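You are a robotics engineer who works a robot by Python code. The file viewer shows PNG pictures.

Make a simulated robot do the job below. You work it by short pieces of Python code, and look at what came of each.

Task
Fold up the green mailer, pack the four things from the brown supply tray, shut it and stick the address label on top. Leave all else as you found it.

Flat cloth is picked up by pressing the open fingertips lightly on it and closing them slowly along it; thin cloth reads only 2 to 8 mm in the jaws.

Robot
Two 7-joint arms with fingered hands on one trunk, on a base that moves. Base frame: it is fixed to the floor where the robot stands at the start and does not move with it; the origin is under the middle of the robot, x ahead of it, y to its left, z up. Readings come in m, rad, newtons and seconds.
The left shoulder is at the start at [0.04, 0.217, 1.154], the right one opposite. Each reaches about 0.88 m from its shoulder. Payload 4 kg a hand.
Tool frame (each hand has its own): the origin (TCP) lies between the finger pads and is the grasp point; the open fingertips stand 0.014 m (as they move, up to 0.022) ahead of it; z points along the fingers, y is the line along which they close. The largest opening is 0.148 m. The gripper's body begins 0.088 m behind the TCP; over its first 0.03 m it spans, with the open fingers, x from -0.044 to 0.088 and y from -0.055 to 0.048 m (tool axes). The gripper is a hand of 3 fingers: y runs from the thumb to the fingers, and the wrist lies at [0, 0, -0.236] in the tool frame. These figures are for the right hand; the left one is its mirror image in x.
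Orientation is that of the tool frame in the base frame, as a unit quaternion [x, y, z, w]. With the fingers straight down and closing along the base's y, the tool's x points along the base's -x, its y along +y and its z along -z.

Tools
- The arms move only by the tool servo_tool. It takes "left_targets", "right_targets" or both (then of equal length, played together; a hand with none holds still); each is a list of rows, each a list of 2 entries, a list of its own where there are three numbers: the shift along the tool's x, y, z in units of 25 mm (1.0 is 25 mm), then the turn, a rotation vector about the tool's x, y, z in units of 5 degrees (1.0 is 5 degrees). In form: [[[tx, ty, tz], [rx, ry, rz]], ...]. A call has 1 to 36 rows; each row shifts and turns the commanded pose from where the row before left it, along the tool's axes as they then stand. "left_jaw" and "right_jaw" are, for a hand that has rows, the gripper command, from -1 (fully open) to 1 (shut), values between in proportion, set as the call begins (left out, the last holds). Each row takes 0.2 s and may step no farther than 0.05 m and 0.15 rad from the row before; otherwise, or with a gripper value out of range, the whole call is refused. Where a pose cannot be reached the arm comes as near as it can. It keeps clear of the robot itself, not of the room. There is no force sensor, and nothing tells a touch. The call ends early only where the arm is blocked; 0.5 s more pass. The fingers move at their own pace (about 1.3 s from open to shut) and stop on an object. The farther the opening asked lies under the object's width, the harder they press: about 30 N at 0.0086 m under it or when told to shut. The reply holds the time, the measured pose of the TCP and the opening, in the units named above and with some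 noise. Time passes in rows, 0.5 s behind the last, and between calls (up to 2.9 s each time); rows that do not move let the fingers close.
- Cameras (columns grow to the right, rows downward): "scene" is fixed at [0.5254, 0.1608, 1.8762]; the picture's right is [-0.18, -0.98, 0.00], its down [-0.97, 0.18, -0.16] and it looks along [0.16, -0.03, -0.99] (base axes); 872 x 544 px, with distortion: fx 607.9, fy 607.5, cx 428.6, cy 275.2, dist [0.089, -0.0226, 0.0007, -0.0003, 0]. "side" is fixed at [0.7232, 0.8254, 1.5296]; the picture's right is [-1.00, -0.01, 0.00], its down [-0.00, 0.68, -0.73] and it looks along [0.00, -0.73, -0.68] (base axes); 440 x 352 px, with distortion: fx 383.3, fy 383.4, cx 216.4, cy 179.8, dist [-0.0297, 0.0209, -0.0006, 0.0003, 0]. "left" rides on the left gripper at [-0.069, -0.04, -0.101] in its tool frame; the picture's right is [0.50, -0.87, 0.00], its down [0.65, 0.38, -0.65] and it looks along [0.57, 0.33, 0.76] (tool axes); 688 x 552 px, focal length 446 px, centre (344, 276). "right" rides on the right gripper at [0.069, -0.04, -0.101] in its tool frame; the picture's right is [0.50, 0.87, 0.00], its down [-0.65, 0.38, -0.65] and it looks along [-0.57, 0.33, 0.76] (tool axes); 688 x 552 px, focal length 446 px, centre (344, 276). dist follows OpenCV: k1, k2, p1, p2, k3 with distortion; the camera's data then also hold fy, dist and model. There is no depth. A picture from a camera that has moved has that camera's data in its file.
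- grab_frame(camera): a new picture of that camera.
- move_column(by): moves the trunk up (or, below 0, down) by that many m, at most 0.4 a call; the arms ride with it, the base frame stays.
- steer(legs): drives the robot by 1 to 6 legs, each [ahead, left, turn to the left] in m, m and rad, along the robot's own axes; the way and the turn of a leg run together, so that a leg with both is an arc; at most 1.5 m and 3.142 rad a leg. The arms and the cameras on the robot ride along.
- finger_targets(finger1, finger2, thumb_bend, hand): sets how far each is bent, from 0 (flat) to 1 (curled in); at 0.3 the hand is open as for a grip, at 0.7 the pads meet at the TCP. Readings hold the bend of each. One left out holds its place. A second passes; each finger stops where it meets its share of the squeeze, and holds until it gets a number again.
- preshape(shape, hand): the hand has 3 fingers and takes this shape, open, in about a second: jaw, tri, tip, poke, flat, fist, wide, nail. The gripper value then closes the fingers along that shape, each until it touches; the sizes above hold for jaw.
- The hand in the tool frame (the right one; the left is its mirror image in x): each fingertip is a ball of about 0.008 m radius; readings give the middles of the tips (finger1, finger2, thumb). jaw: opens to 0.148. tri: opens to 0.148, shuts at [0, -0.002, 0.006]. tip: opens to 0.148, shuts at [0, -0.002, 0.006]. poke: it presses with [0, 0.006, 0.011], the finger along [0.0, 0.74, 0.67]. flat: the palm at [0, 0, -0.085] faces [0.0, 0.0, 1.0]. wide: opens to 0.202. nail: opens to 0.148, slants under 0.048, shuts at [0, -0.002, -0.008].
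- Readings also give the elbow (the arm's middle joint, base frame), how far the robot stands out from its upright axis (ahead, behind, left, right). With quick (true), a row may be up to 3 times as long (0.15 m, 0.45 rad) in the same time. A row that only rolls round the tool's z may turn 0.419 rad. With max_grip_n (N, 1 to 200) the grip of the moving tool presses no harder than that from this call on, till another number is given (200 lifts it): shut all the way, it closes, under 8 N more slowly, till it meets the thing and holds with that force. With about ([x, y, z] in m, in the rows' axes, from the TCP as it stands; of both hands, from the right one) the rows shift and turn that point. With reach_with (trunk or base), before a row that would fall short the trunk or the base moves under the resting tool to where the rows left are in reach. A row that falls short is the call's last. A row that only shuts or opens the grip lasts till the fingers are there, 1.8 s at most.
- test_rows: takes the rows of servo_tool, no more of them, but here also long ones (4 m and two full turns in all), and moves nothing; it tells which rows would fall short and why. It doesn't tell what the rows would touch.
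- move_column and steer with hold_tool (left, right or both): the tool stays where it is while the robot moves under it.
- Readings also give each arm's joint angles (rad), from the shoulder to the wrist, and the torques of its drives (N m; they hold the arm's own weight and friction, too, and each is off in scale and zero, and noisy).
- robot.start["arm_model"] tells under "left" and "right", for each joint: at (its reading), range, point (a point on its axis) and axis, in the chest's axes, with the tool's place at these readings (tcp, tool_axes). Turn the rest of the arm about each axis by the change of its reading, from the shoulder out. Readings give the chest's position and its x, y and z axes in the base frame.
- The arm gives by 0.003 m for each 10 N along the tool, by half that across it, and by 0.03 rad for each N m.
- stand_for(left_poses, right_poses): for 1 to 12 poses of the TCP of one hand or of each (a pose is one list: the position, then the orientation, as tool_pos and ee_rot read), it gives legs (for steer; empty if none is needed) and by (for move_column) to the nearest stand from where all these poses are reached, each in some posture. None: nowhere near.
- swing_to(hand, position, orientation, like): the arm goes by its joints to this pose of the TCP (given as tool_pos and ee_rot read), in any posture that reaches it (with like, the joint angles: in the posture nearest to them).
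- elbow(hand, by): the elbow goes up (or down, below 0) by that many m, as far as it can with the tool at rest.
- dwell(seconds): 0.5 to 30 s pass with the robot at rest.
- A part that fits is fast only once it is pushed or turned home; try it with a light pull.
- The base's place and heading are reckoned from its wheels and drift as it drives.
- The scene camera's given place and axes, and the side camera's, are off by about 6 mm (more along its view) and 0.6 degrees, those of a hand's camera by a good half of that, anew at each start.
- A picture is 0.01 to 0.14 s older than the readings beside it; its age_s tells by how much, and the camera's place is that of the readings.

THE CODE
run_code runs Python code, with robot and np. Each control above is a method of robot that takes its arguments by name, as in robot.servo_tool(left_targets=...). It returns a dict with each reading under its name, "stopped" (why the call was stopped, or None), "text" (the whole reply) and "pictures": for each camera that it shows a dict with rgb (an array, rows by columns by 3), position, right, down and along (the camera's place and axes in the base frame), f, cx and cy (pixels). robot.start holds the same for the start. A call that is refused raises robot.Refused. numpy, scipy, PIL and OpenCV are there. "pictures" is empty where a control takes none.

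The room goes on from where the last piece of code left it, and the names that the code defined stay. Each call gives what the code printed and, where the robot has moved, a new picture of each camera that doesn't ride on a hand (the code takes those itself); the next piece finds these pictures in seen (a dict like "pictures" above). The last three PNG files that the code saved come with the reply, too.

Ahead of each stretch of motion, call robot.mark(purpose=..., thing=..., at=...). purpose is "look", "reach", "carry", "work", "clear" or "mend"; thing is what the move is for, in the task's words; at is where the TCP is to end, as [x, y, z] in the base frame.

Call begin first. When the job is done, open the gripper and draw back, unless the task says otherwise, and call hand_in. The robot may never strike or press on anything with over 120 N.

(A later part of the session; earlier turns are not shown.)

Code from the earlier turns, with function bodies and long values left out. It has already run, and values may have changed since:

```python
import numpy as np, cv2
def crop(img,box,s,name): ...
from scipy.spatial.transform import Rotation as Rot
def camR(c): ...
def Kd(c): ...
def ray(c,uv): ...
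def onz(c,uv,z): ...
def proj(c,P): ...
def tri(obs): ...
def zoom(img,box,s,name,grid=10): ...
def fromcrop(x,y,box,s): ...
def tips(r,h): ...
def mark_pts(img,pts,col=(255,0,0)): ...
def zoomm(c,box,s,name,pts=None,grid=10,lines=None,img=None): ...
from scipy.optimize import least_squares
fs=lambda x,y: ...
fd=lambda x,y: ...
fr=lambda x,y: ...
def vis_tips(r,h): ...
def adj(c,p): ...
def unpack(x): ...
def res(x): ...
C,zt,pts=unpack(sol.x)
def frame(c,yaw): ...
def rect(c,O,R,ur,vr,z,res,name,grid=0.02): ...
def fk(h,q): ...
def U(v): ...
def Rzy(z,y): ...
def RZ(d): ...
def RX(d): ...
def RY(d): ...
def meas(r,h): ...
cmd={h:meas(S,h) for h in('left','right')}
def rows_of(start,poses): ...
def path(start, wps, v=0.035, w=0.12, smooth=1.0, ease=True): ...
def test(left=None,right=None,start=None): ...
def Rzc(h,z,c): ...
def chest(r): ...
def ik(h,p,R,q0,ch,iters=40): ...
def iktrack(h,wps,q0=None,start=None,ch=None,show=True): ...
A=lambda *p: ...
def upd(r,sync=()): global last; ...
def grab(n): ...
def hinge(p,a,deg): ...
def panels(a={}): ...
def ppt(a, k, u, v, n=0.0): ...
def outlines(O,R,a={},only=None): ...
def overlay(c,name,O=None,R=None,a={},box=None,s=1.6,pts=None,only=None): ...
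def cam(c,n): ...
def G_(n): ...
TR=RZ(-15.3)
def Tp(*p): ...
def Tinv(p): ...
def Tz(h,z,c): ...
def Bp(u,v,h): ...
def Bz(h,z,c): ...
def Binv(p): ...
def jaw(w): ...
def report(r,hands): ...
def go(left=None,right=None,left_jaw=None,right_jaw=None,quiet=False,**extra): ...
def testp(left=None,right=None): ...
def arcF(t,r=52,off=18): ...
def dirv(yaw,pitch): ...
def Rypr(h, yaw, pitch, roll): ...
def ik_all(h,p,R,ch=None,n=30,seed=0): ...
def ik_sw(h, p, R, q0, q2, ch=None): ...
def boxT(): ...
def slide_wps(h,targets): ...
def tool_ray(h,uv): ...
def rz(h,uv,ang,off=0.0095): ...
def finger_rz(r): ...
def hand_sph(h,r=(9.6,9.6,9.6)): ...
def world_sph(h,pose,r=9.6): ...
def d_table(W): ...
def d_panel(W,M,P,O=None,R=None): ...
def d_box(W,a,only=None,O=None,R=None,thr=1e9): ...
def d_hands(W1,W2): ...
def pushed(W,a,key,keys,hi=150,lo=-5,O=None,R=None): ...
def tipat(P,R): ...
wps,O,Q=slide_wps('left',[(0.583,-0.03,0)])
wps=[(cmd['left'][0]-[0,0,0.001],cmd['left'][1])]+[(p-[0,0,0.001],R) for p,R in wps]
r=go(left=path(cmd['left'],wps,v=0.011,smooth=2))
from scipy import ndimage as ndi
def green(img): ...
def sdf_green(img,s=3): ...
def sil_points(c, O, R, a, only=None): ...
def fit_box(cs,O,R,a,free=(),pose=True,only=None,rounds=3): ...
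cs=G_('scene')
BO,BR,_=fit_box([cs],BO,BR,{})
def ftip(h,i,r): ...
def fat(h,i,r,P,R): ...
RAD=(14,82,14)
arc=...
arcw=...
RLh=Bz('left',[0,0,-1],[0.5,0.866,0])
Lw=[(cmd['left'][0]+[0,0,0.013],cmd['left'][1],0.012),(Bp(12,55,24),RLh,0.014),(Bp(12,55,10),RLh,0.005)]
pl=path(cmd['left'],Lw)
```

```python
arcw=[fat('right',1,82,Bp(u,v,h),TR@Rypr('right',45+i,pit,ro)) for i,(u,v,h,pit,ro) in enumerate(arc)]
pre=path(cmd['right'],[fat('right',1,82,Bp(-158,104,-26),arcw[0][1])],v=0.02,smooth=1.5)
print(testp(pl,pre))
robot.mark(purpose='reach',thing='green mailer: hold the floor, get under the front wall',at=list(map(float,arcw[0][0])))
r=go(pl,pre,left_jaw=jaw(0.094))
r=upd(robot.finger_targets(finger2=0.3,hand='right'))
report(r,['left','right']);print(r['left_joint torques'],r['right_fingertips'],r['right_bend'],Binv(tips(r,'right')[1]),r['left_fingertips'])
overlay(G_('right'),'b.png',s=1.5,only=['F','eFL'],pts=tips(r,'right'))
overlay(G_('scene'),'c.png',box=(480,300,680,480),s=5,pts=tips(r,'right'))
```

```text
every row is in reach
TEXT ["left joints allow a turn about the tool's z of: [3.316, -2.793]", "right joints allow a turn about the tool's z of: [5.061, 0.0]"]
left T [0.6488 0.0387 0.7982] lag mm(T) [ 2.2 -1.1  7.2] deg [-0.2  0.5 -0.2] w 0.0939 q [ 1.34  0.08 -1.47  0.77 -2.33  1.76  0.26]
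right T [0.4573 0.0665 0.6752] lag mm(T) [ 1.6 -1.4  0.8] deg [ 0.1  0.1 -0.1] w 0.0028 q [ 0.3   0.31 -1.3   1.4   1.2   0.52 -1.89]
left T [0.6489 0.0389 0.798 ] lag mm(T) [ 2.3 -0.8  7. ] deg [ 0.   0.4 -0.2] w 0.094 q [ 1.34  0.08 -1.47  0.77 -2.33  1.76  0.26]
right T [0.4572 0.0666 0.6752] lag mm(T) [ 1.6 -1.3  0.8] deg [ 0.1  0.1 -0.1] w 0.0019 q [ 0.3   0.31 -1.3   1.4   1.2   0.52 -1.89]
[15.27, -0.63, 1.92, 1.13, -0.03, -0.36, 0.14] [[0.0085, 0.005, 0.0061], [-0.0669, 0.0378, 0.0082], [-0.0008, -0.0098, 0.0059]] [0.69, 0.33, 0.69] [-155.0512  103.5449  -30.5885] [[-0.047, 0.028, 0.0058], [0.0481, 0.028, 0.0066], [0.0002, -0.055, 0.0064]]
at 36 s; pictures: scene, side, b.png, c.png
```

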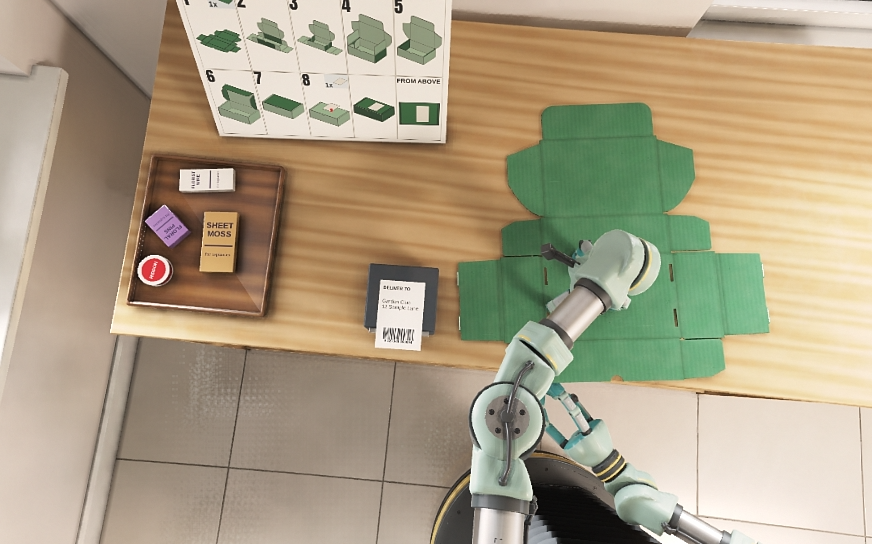

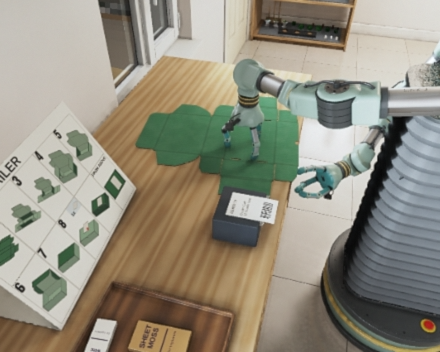

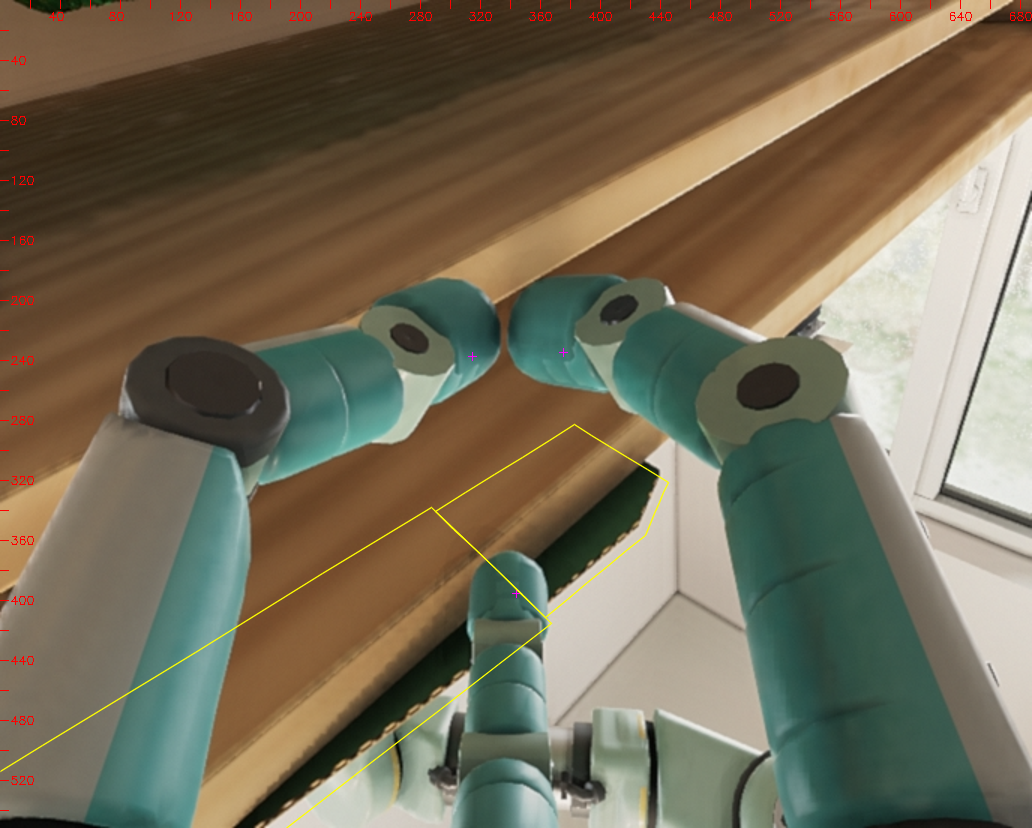

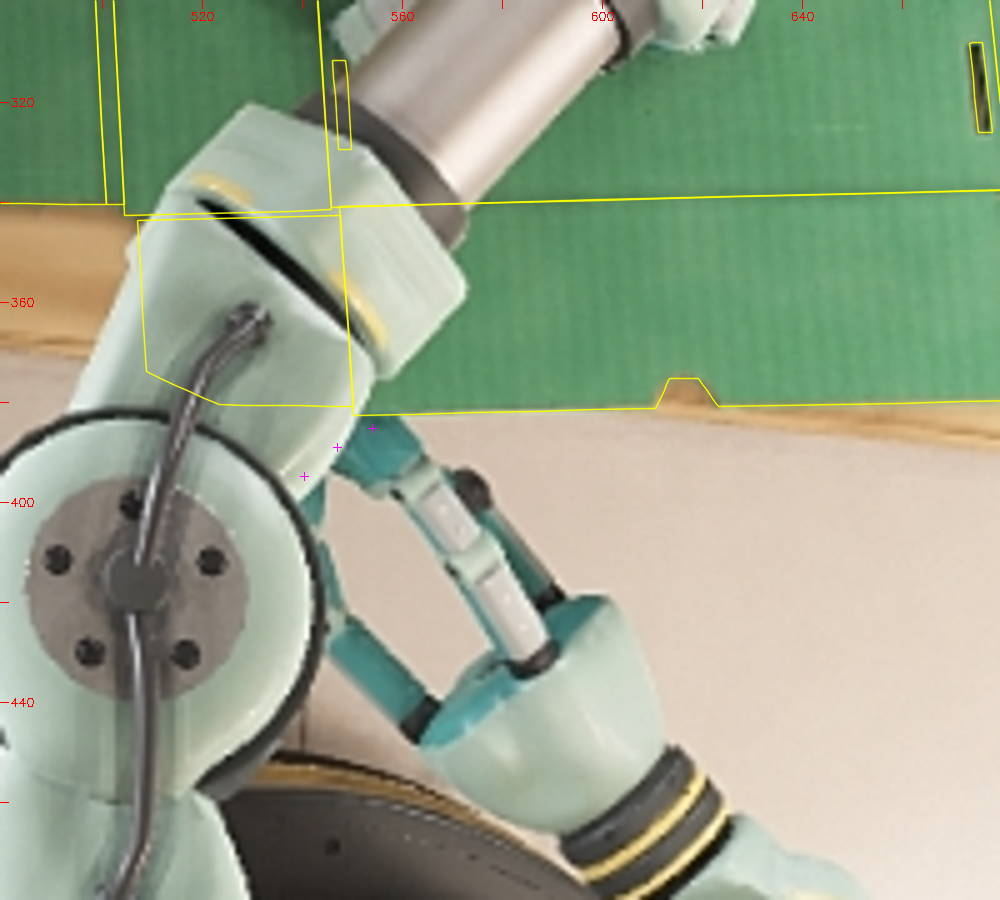

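```python
off=Tp(-0.001,0.001,-0.001)
arcw=[(p+off,R) for p,R in arcw]
pr=path(cmd['right'],arcw[:3],v=0.008,w=0.1,smooth=1.0)
print(len(pr),testp(None,pr))
robot.mark(purpose='work',thing='green mailer: fold the front wall up',at=list(map(float,arcw[-1][0])))
r=go(right=pr);report(r,['left']);print(r['right_fingertips'],Binv(tips(r,'right')[1]),r['left_joint torques'])
overlay(G_('right'),'b.png',a={'F':22},s=1.5,only=['F','eFL'],pts=tips(r,'right'))
overlay(G_('scene'),'c.png',a={'F':22},box=(480,240,780,440),s=4,pts=tips(r,'right'))
```

```text
8 every row is in reach
TEXT ["right joints allow a turn about the tool's z of: [0.0, -0.873]"]
right T [0.4505 0.0837 0.717 ] lag mm(T) [-3.3 -0.1 -1.8] deg [0.  0.  0.1] w 0.0019 q [ 0.3   0.34 -1.25  1.62  1.79  0.4  -2.19]
left T [0.6489 0.0382 0.7979] lag mm(T) [ 2.3 -1.6  6.9] deg [-0.2  0.5 -0.2] w 0.0942 q [ 1.34  0.08 -1.47  0.77 -2.33  1.76  0.26]
[[0.0085, 0.005, 0.0061], [-0.0737, 0.04, 0.0049], [-0.0008, -0.0098, 0.0059]] [-144.1185  104.6787   11.1032] [15.53, -0.2, 1.56, 0.2, -0.15, -0.13, 0.05]
at 38 s; pictures: scene, side, b.png, c.png
```

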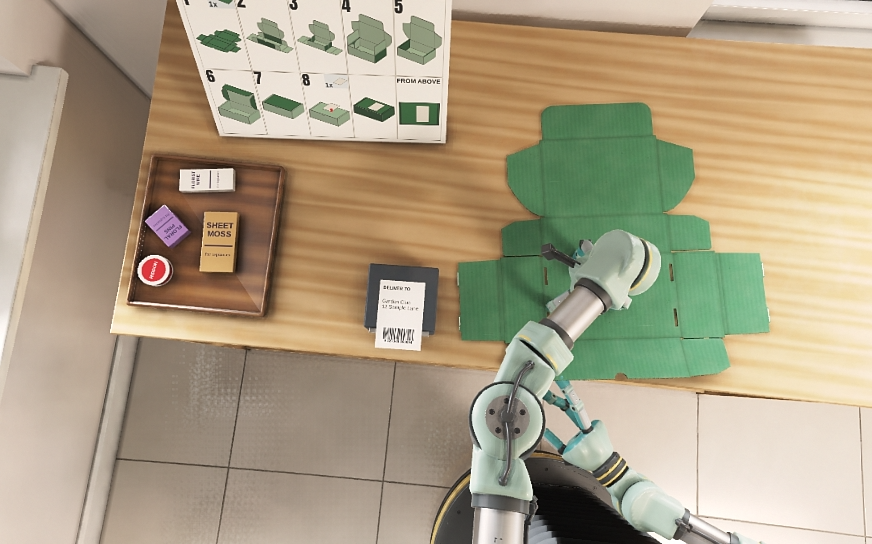

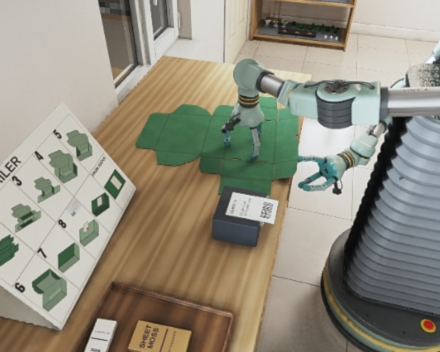

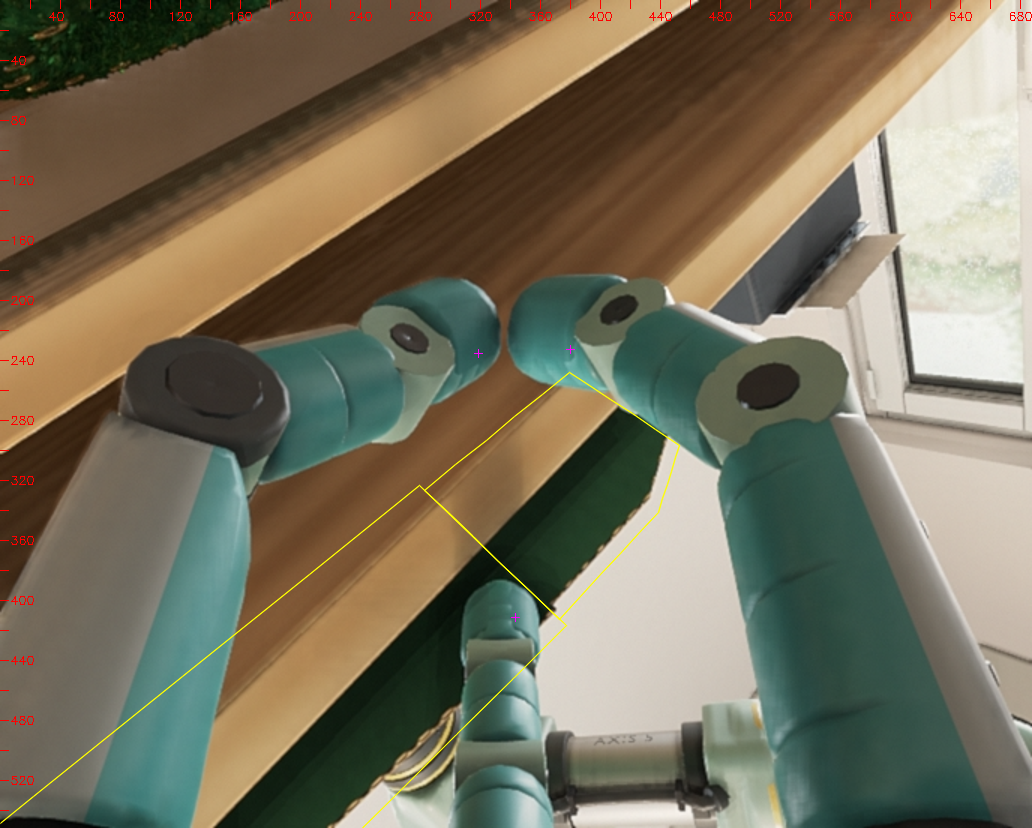

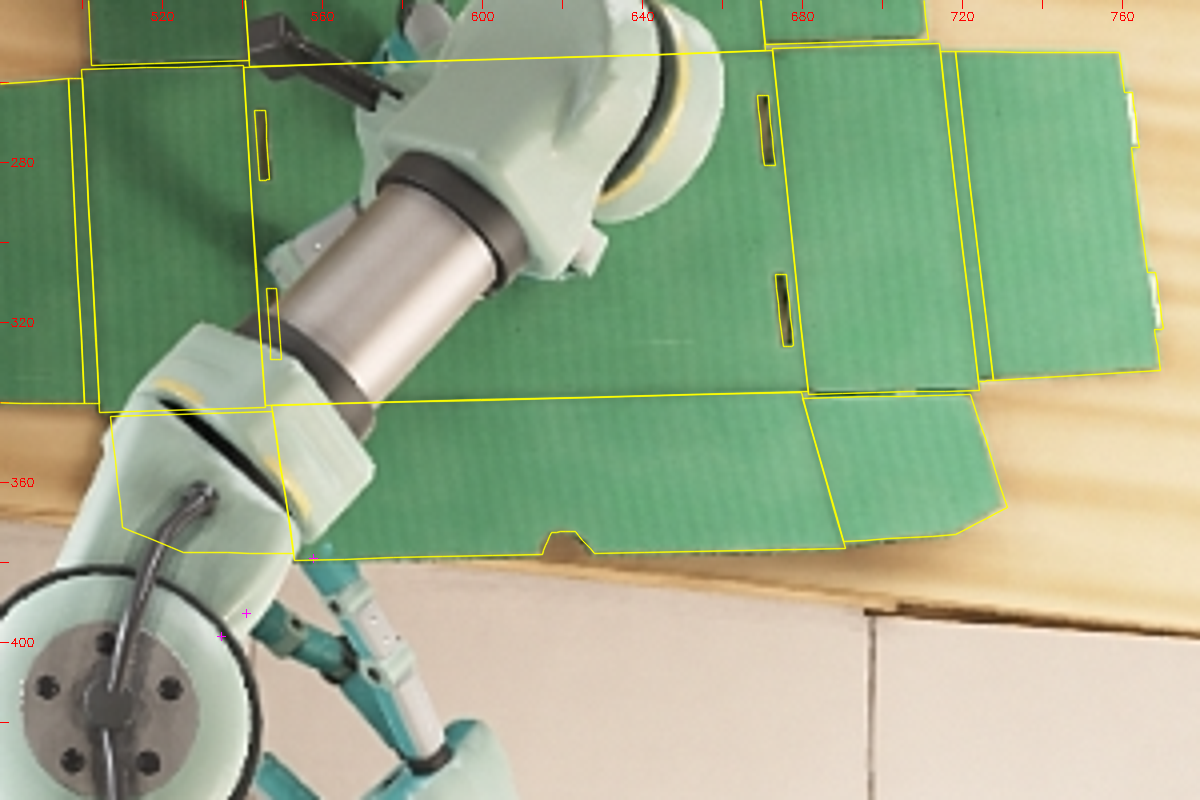

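```python
arcw=[(p-off,R) for p,R in arcw]
pr=path(cmd['right'],arcw[3:],v=0.011,w=0.1,smooth=1.0)
t=testp(None,pr);print(len(pr),t)
if t.startswith('every'):
    r=go(right=pr);report(r,['left']);print(r['right_fingertips'],Binv(tips(r,'right')[1]),r['left_joint torques'],r['right_joint torques'])
    cs=G_('scene');BO,BR,ANG=fit_box([cs,G_('side')],BO,BR,{'F':98},free=['F'])
    overlay(G_('right'),'b.png',a=ANG,s=1.3,only=['F','eFL'],pts=tips(r,'right'))
    overlay(cs,'c.png',a=ANG,box=(480,240,780,440),s=4,pts=tips(r,'right'))
    overlay(G_('left'),'a.png',a=ANG,s=1.3)
```

```text
12 every row is in reach
TEXT ["right joints allow a turn about the tool's z of: [5.236, -2.094]"]
right T [0.4837 0.1015 0.8265] lag mm(T) [-1.3 -2.1  4.5] deg [ 0.2 -0.5 -0.1] w 0.0019 q [ 0.75  0.39 -1.46  1.96  2.74  0.8  -2.03]
left T [0.6498 0.0401 0.7985] lag mm(T) [3.2 0.3 7.5] deg [-0.3  0.4 -0.1] w 0.0959 q [ 1.34  0.08 -1.47  0.77 -2.33  1.76  0.27]
[[0.0085, 0.005, 0.0061], [-0.0679, 0.0489, 0.0064], [-0.0008, -0.0098, 0.0059]] [-76.2762  90.6387  70.89  ] [14.74, -0.44, 1.58, 0.66, 0.1, 0.11, -0.05] [13.42, 0.22, 6.9, 3.7, -0.39, 0.2, 0.21]
fit: inliers 0.75 pose [ 0.6429 -0.0153  0.781 ] 6.09 {'F': 101.3}
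at 41 s; pictures: scene, side, b.png, c.png, a.png
```

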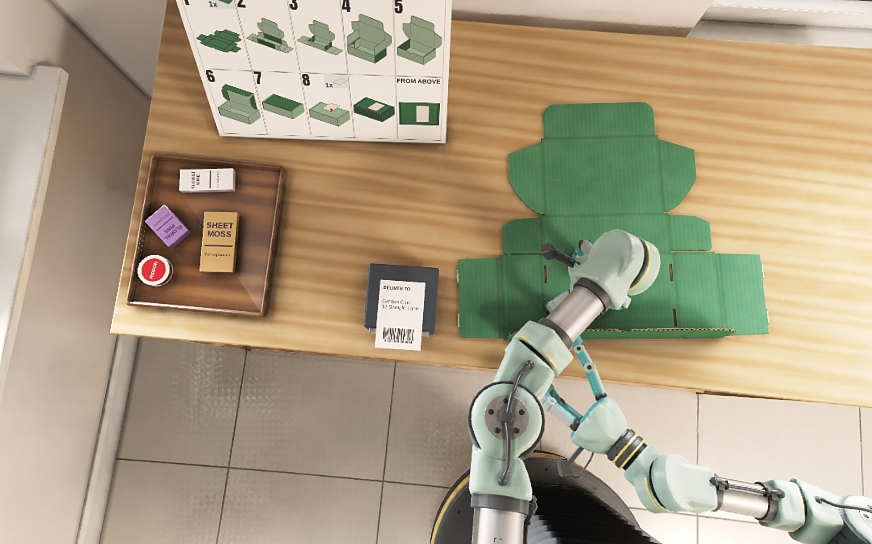

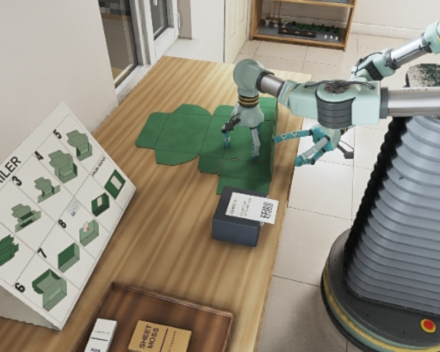

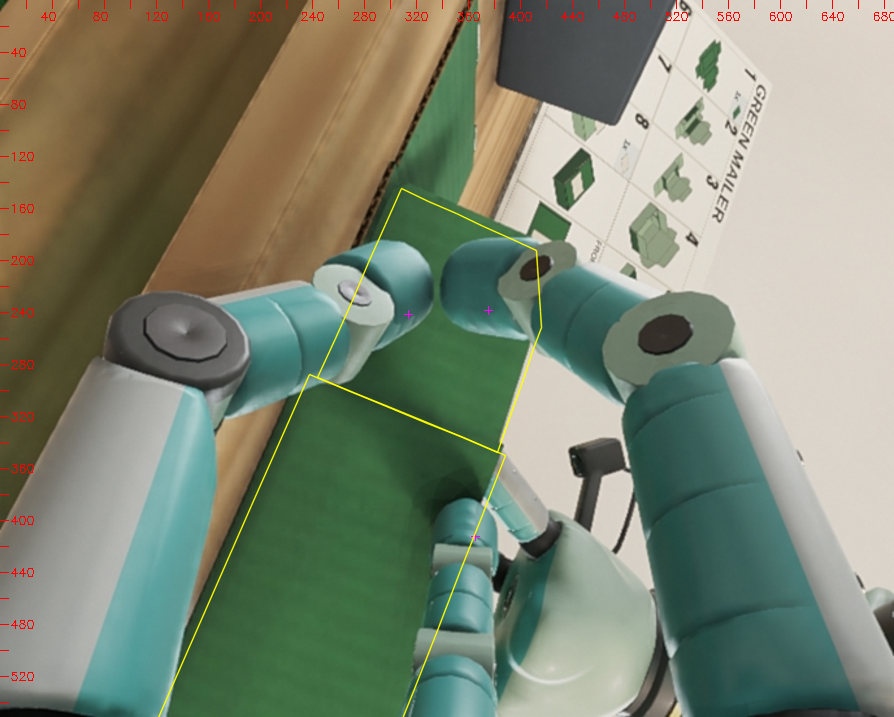

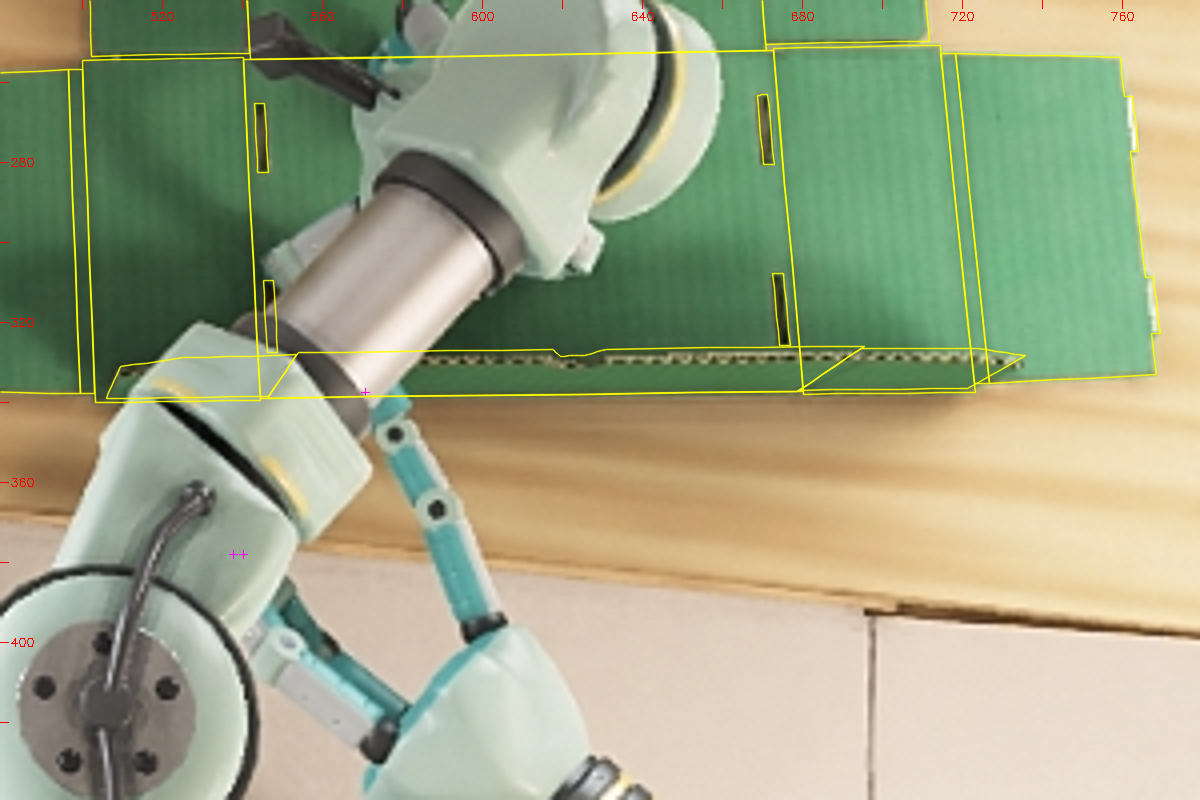

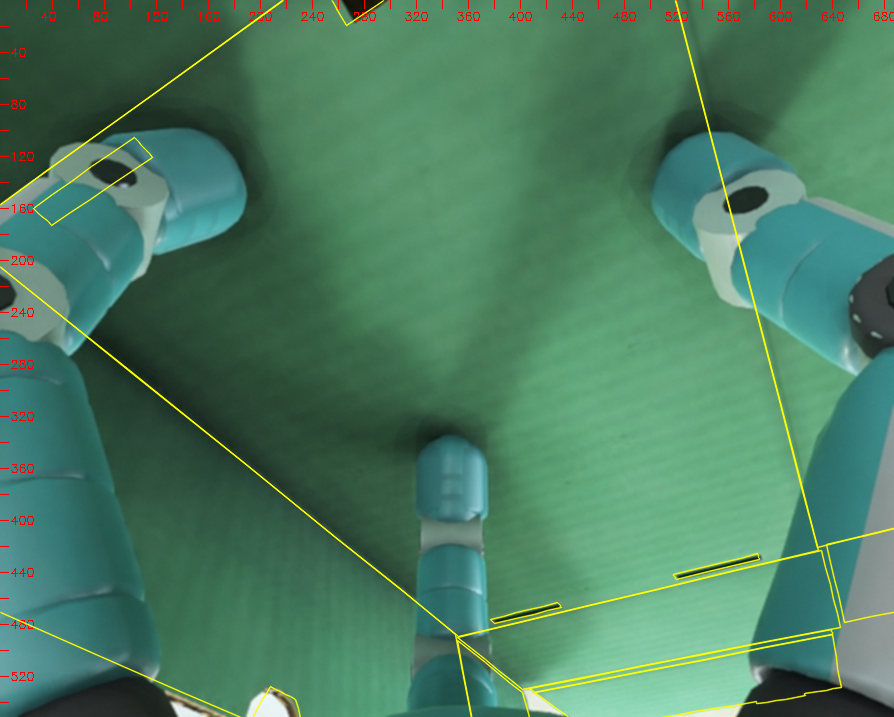

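```python
RFe=arcw[-1][1]
pr=path(cmd['right'],[fat('right',1,82,Bp(-92,88,54),RFe),fat('right',1,82,Bp(-113,85,47),RFe)],v=0.012,smooth=1.0)
r=go(right=pr);report(r,['left']);print(r['right_fingertips'],Binv(tips(r,'right')[1]),r['left_joint torques'],r['right_joint torques'])
cs=G_('scene');BO,BR,ANG=fit_box([cs,G_('side')],BO,BR,{'F':75},free=['F'])
overlay(G_('right'),'b.png',a=ANG,s=1.3,only=['F','eFL'],pts=tips(r,'right'))
overlay(cs,'c.png',a=ANG,box=(480,240,780,440),s=4,pts=tips(r,'right'))
```

```text
TEXT ["right joints allow a turn about the tool's z of: [5.411, -1.92]"]
right T [0.4512 0.0934 0.8121] lag mm(T) [-0.4 -3.5  1.1] deg [ 0.1 -0.1 -0.3] w 0.0019 q [ 0.71  0.42 -1.52  2.02  2.62  0.86 -1.97]
left T [0.6495 0.0395 0.7986] lag mm(T) [ 2.9 -0.3  7.6] deg [0.1 0.3 0.1] w 0.095 q [ 1.34  0.08 -1.47  0.77 -2.33  1.76  0.27]
[[0.0085, 0.005, 0.0061], [-0.0687, 0.0425, 0.0084], [-0.0008, -0.0098, 0.0059]] [-113.2977   84.547    49.4424] [15.2, -0.61, 1.97, 0.7, -0.05, -0.16, -0.05] [11.9, -0.69, 6.44, 5.23, -0.47, -0.26, 0.04]
fit: inliers 0.73 pose [ 0.6429 -0.0153  0.781 ] 6.07 {'F': 66.5}
at 43 s; pictures: scene, side, b.png, c.png
```

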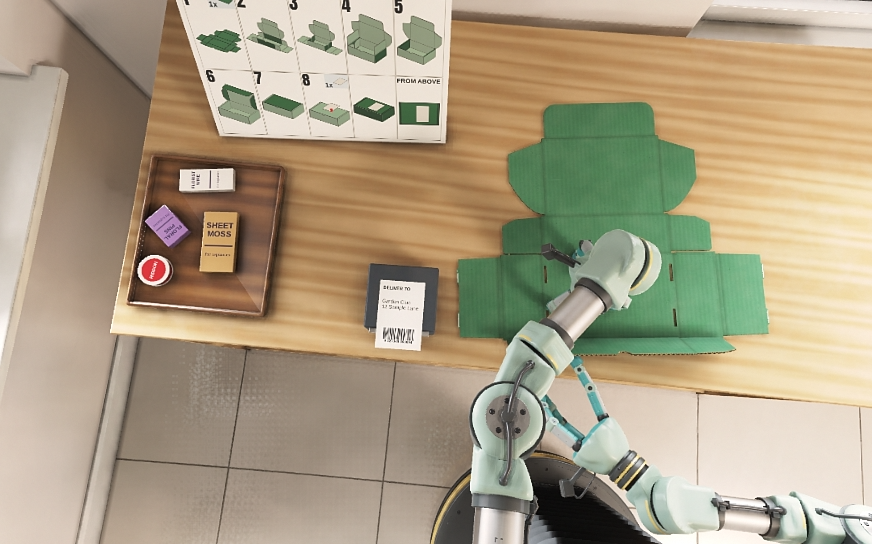

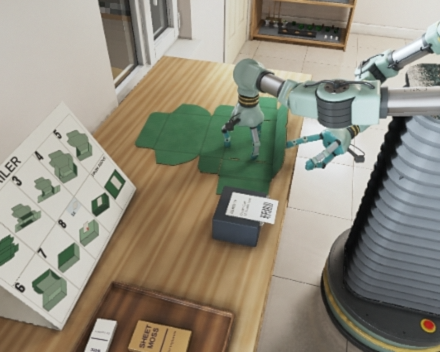

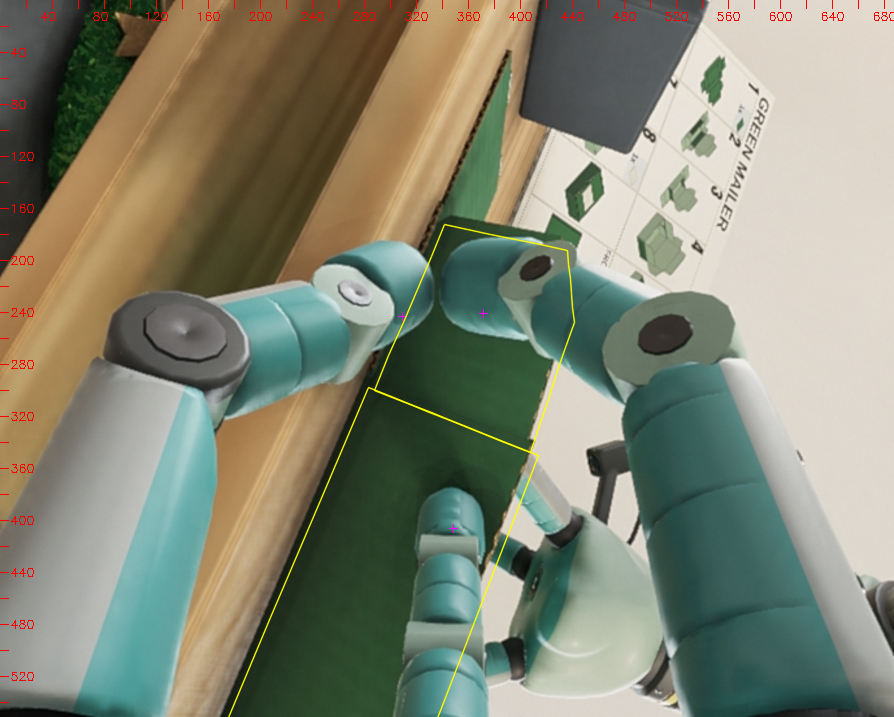

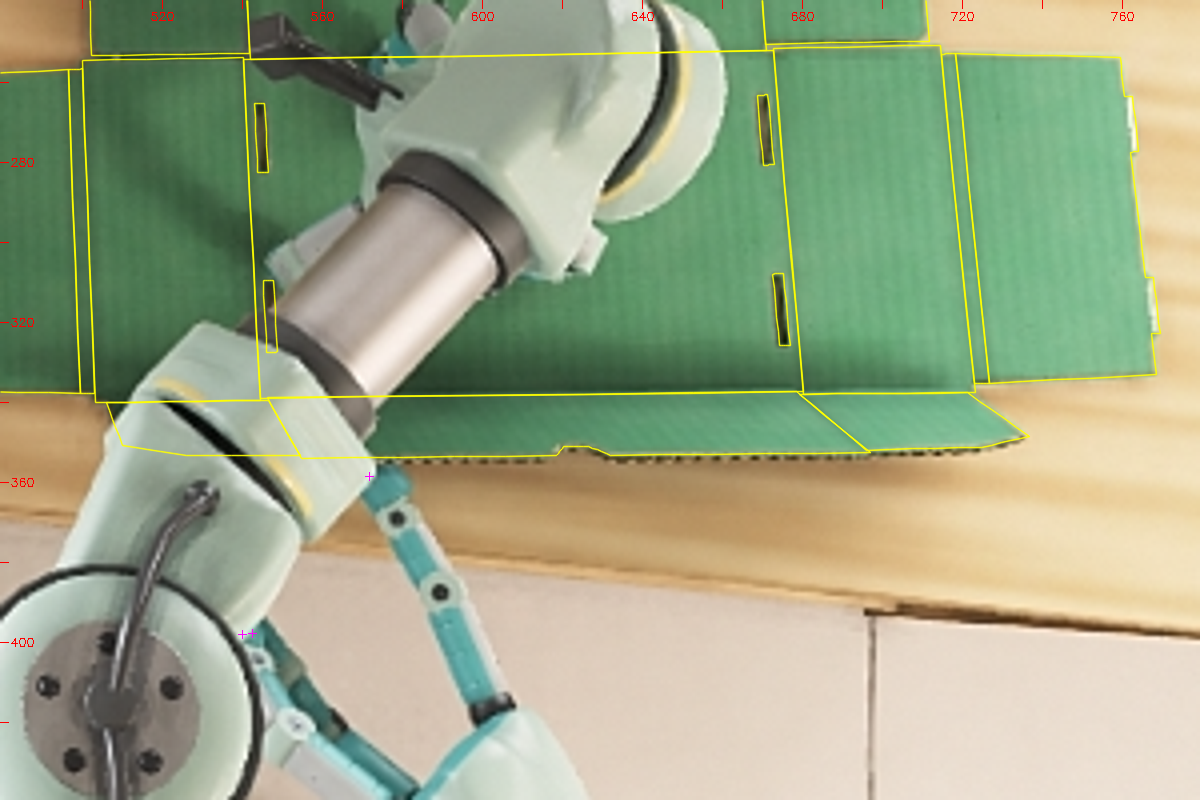

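```python
pr=path(cmd['right'],[fat('right',1,82,Bp(-128,82,37),RFe),fat('right',1,82,Bp(-138,80,24),RFe)],v=0.012,smooth=1.0)
print([d_table(world_sph('right',p,RAD)) for p in pr])
r=go(right=pr);report(r,['left']);print(r['right_fingertips'],Binv(tips(r,'right')[1]),r['left_joint torques'],r['right_joint torques'])
cs=G_('scene');BO,BR,ANG=fit_box([cs,G_('side')],BO,BR,{'F':52},free=['F'])
overlay(G_('right'),'b.png',a=ANG,s=1.3,only=['F','eFL'],pts=tips(r,'right'))
overlay(cs,'c.png',a=ANG,box=(480,240,780,440),s=4,pts=tips(r,'right'))
```

```text
[(36.9, 'f2d'), (30.2, 'f2d'), (21.6, 'f2d'), (17.1, 'f2d')]
TEXT ["right joints allow a turn about the tool's z of: [5.411, -1.92]"]
right T [0.4274 0.0878 0.7904] lag mm(T) [ 0.1 -1.5  2.4] deg [ 0.2 -0.1 -0.1] w 0.0019 q [ 0.63  0.44 -1.52  2.03  2.53  0.84 -1.96]
left T [0.6489 0.0394 0.7972] lag mm(T) [ 2.3 -0.3  6.2] deg [0.1 0.5 0.1] w 0.0945 q [ 1.34  0.08 -1.47  0.77 -2.33  1.76  0.27]
[[0.0085, 0.005, 0.0061], [-0.0687, 0.0425, 0.0084], [-0.0008, -0.0098, 0.0059]] [-137.4288   81.6329   27.701 ] [14.69, 0.37, 1.99, 1.06, -0.06, -0.43, -0.04] [9.6, -0.34, 5.21, 6.0, -0.41, -0.16, 0.03]
fit: inliers 0.76 pose [ 0.6428 -0.0152  0.781 ] 6.07 {'F': 48.8}
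at 45 s; pictures: scene, side, b.png, c.png
```

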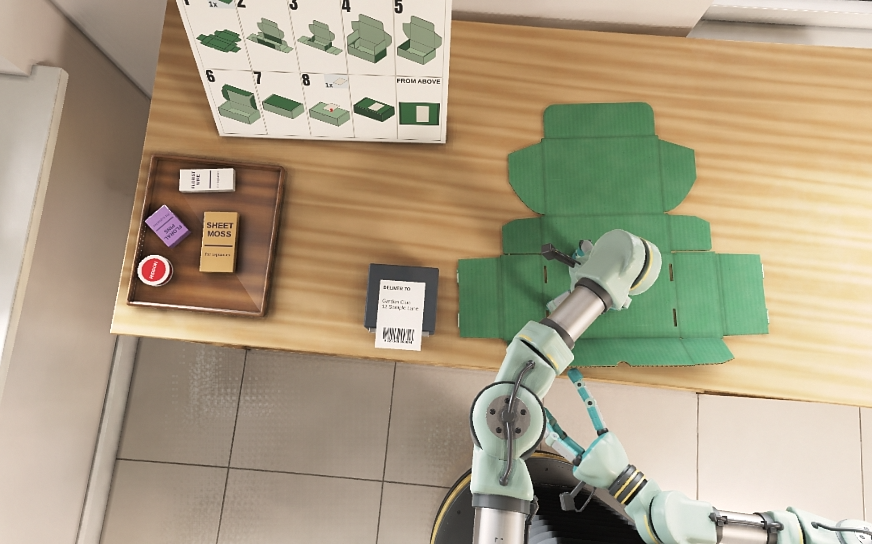

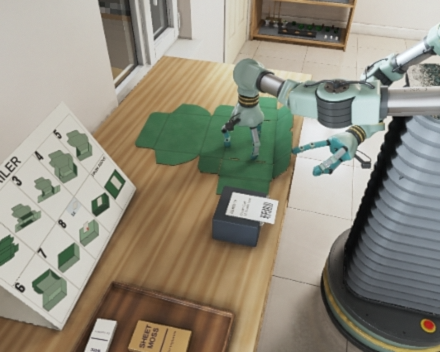

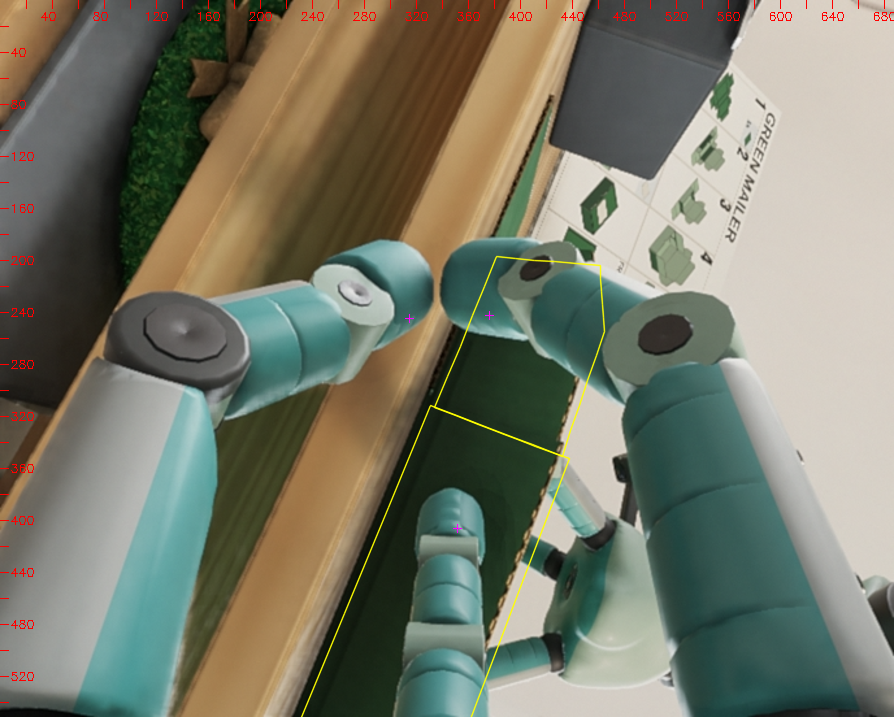

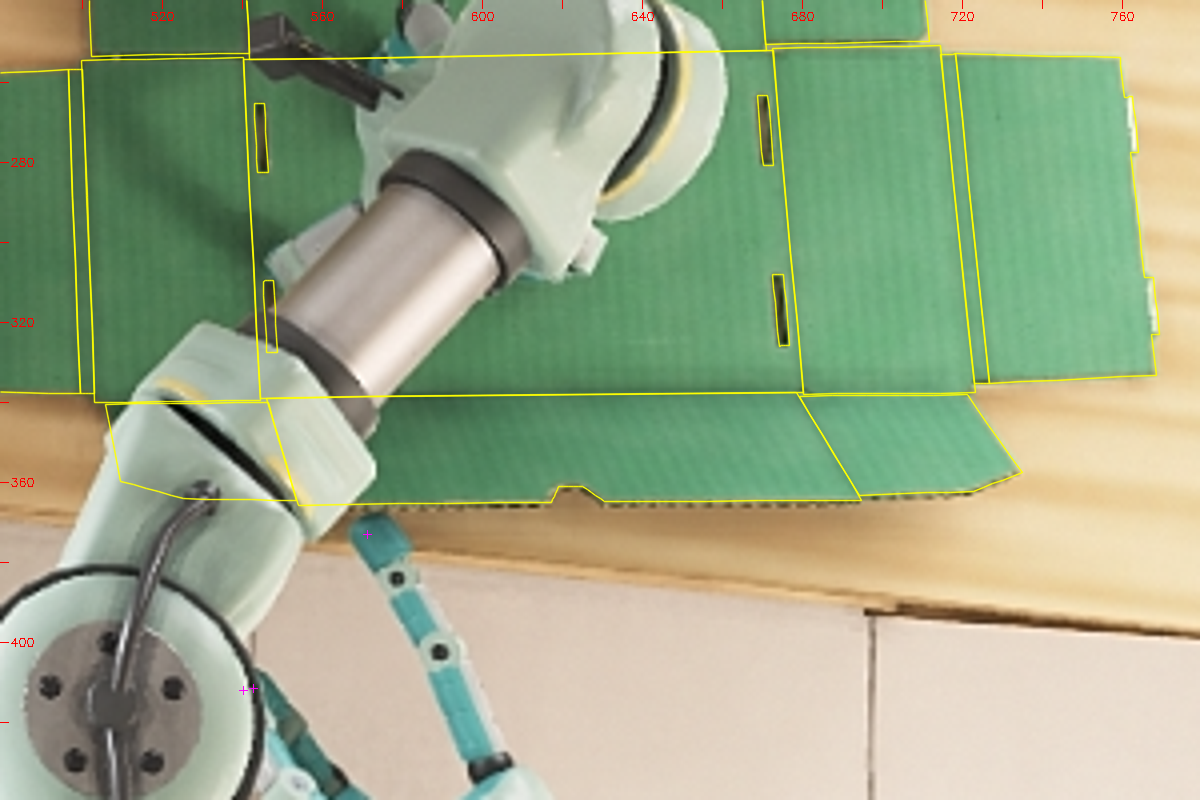

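```python
def arc_pt(th,rho,off,v,u0=-77,s=1):
    t=np.radians(th);return Bp(u0+s*(-rho*np.cos(t)-off*np.sin(t)),v,rho*np.sin(t)-off*np.cos(t)-1.3)
RLh=Bz('left',[0,0,-1],[0.5,0.866,0])
Lw=[(cmd['left'][0]+[0,0,0.010],cmd['left'][1],0.008),(Bp(34,58,21),RLh,0.008),(Bp(34,58,10.5),RLh,0.005)]
pl=path(cmd['left'],Lw);print(len(pl),testp(pl));WL=world_sph('left',pl[-1],39)
for y0,y1,ro in((50,35,240),(52,52,240),(55,70,240),(45,25,240)):
    ths=[40,65,90,115,140,160];pit=[-18,-22,-28,-34,-40,-46]
    aw=[tipat(arc_pt(t,52,16,58),TR@Rypr('right',y0+(y1-y0)*i/5,p,ro)) for i,(t,p) in enumerate(zip(ths,pit))]
    pr=path(cmd['right'],aw,v=0.014,w=0.1)
    print(y0,y1,len(pr),testp(None,pr))
    print([(d_table(world_sph('right',p))[0],pushed(world_sph('right',p),{},'F',['F','eFL','eFR'],hi=179),d_hands(world_sph('right',p),WL)[0]) for p in aw])
```

```text
8 every row is in reach
50 35 17 right hand would fall short: row 15, 16, 17 (row 15: joint 3, 5 at its end (1 is at the shoulder); short by 0.007 m and 0.035 rad; another posture of the arm reaches the last pose; with reach_with the robot looks for a place from which the rows are in reach)
[(-5.9, (56.0, 'F', 'f2m'), 109), (11.0, (72.0, 'F', 'f2d'), 95), (26.9, (93.0, 'F', 'f2d'), 75), (34.5, (116.0, 'F', 'f2d'), 53), (29.2, (138.0, 'F', 'f2d'), 33), (17.2, (160.0, 'F', 'thd'), 18)]
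52 52 17 every row is in reach
[(-6.4, (57.0, 'F', 'f2m'), 107), (9.9, (75.0, 'F', 'f2m'), 93), (26.9, (94.0, 'F', 'f2d'), 72), (34.5, (117.0, 'F', 'f2d'), 47), (29.2, (139.0, 'F', 'f2d'), 26), (17.2, (161.0, 'F', 'thd'), 8)]
55 70 17 every row is in reach
[(-7.0, (60.0, 'F', 'f2m'), 106), (9.1, (78.0, 'F', 'f2m'), 90), (26.9, (97.0, 'F', 'f2d'), 67), (34.5, (117.0, 'F', 'f2d'), 39), (29.2, (140.0, 'F', 'thd'), 17), (17.2, (162.0, 'F', 'thd'), 0)]
45 25 17 right hand would fall short: row 14, 15, 16, 17 (row 14: joint 3, 5 at its end (1 is at the shoulder); short by 0.006 m and 0.035 rad; another posture of the arm reaches the last pose; with reach_with the robot looks for a place from which the rows are in reach)
[(-5.3, (54.0, 'F', 'f2m'), 111), (12.0, (70.0, 'F', 'f2d'), 97), (26.9, (93.0, 'F', 'f2d'), 77), (34.5, (115.0, 'F', 'f2d'), 56), (29.2, (137.0, 'F', 'f2d'), 37), (17.2, (160.0, 'F', 'thd'), 23)]
at 45 s; pictures: scene, side
```

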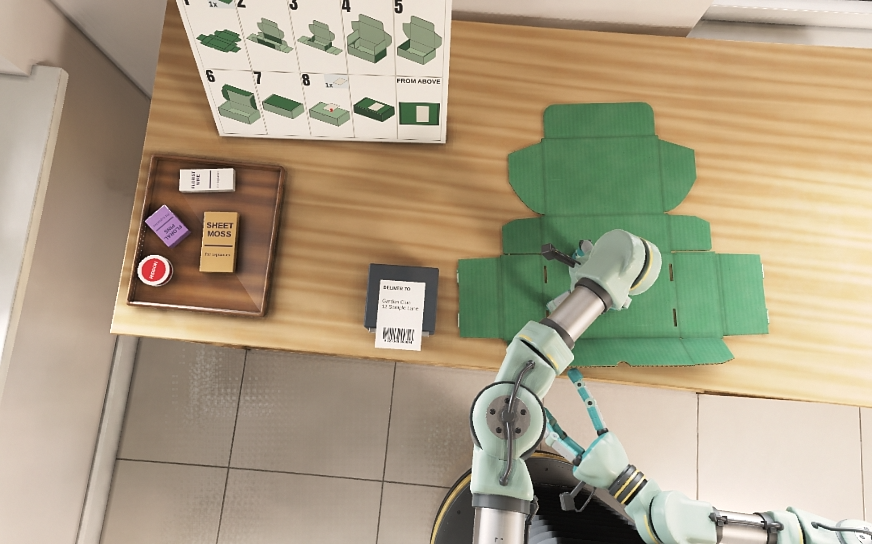

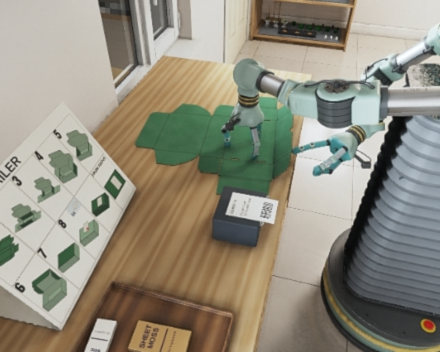

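```python
robot.mark(purpose='reach',thing='green mailer: hold the floor behind the front wall',at=list(map(float,pl[-1][0])))
r=go(left=pl,left_jaw=jaw(0.062))
r=upd(robot.finger_targets(finger2=0.69,hand='right'));print(r['right_bend'],r['right_fingertips'],r['left_fingertips']);report(r,['left'])
ths=[68,90,115,140,160];pit=[-22,-28,-34,-40,-45]
aw=[tipat(Bp(-142,66,36),TR@Rypr('right',51,-18,245))]+[tipat(arc_pt(t,52,16,58),TR@Rypr('right',50-i,p,240)) for i,(t,p) in enumerate(zip(ths,pit))]
pr=path(cmd['right'],aw,v=0.013,w=0.1)
print(len(pr),testp(None,pr),min(d_table(world_sph('right',p)) for p in pr),d_hands(world_sph('right',pr[-1]),world_sph('left',meas(r,'left'),42)))
```

```text
TEXT ["left joints allow a turn about the tool's z of: [3.142, -3.142]"]
left T [0.6743 0.0448 0.7983] lag mm(T) [ 3.7 -1.2  6.8] deg [ 0.2  0.1 -0. ] w 0.0628 q [ 1.36 -0.04 -1.47  0.45 -2.29  1.72  0.08]
[0.69, 0.67, 0.69] [[0.0085, 0.005, 0.0061], [-0.0095, 0.0069, 0.0063], [-0.0008, -0.0098, 0.0059]] [[-0.0345, 0.0194, 0.0065], [0.0323, 0.0185, 0.0063], [0.0003, -0.0388, 0.006]]
left T [0.6742 0.045  0.7988] lag mm(T) [ 3.7 -1.   7.3] deg [ 0.   0.3 -0. ] w 0.0622 q [ 1.36 -0.04 -1.47  0.44 -2.29  1.72  0.07]
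18 right hand would fall short: row 18 (row 18: joint 3, 5 at its end (1 is at the shoulder); short by 0.006 m and 0.052 rad; another posture of the arm reaches the last pose; with reach_with the robot looks for a place from which the rows are in reach) (11.8, 'thm') (15, 'f2m', 'f2p')
at 49 s; pictures: scene, side
```

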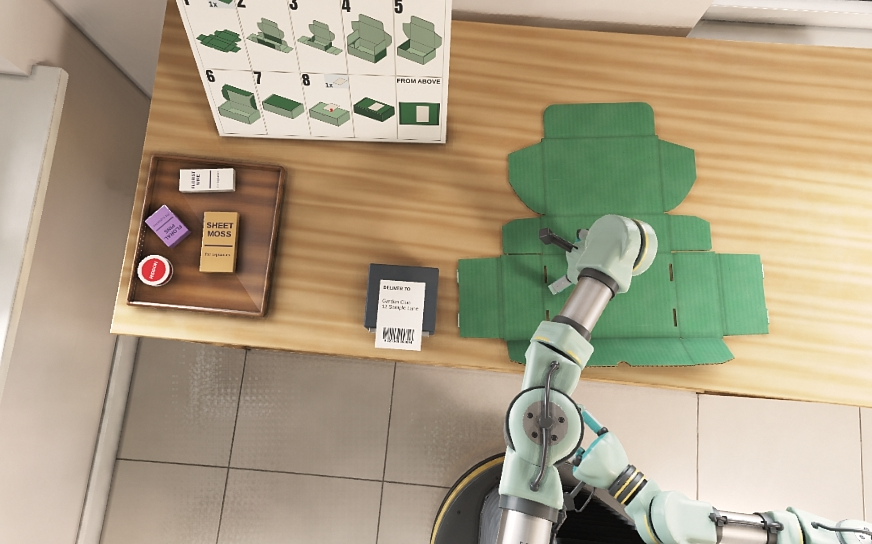

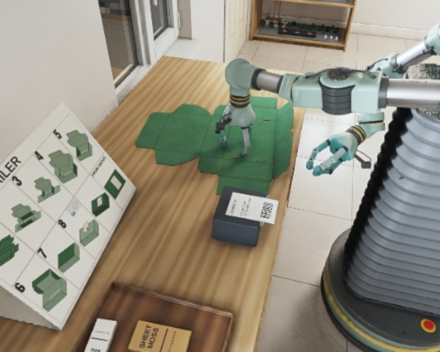

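```python
pit=[-22,-27,-32,-37,-41]
aw=[tipat(Bp(-142,66,36),TR@Rypr('right',51,-18,245))]+[tipat(arc_pt(t,52,16,58),TR@Rypr('right',51,p,240)) for i,(t,p) in enumerate(zip(ths,pit))]
pr=path(cmd['right'],aw,v=0.013,w=0.1)
t=testp(None,pr);print(len(pr),t,min(d_table(world_sph('right',p)) for p in pr),d_hands(world_sph('right',pr[-1]),world_sph('left',meas(r,'left'),42)))
if t.startswith('every'):
    robot.mark(purpose='work',thing='green mailer: crease the front wall over',at=list(map(float,pr[-1][0])))
    r=go(right=pr);report(r,['left']);print(r['right_fingertips'],r['left_joint torques'],r['right_joint torques'])
    a=pushed(world_sph('right',meas(r,'right')),{},'F',['F','eFL','eFR'],hi=179);print(a)
    cs=G_('scene');BO,BR,_=fit_box([cs],BO,BR,{'F':150})
    overlay(cs,'c.png',a={'F':a[0]},box=(480,240,780,440),s=4,pts=tips(r,'right'))
    overlay(G_('left'),'a.png',a={'F':a[0]},s=1.3)
```

```text
18 every row is in reach (11.6, 'thm') (13, 'f2m', 'f2p')
TEXT ["right joints allow a turn about the tool's z of: [4.014, -2.094]"]
right T [0.5969 0.0337 0.8276] lag mm(T) [-3.3 -1.4 10.8] deg [ 0.3 -0.4  0.2] w 0.0001 q [ 1.75  0.14 -2.49  1.68  2.85  0.45 -1.02]
left T [0.6725 0.0458 0.7977] lag mm(T) [ 1.9 -0.3  6.2] deg [-0.1 -0.1  0.1] w 0.0632 q [ 1.35 -0.05 -1.44  0.42 -2.31  1.71  0.06]
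[[0.0085, 0.005, 0.0061], [-0.0081, 0.002, 0.0055], [0.0002, -0.0068, 0.0053]] [14.82, -1.08, 1.08, 0.2, 0.27, 0.38, 0.05] [14.36, 1.49, 2.01, -4.23, 0.68, 1.22, 0.08]
(148.0, 'F', 'thd')
fit: inliers 0.61 pose [ 0.6466 -0.0157  0.781 ] 5.99 {}
at 53 s; pictures: scene, side, c.png, a.png
```

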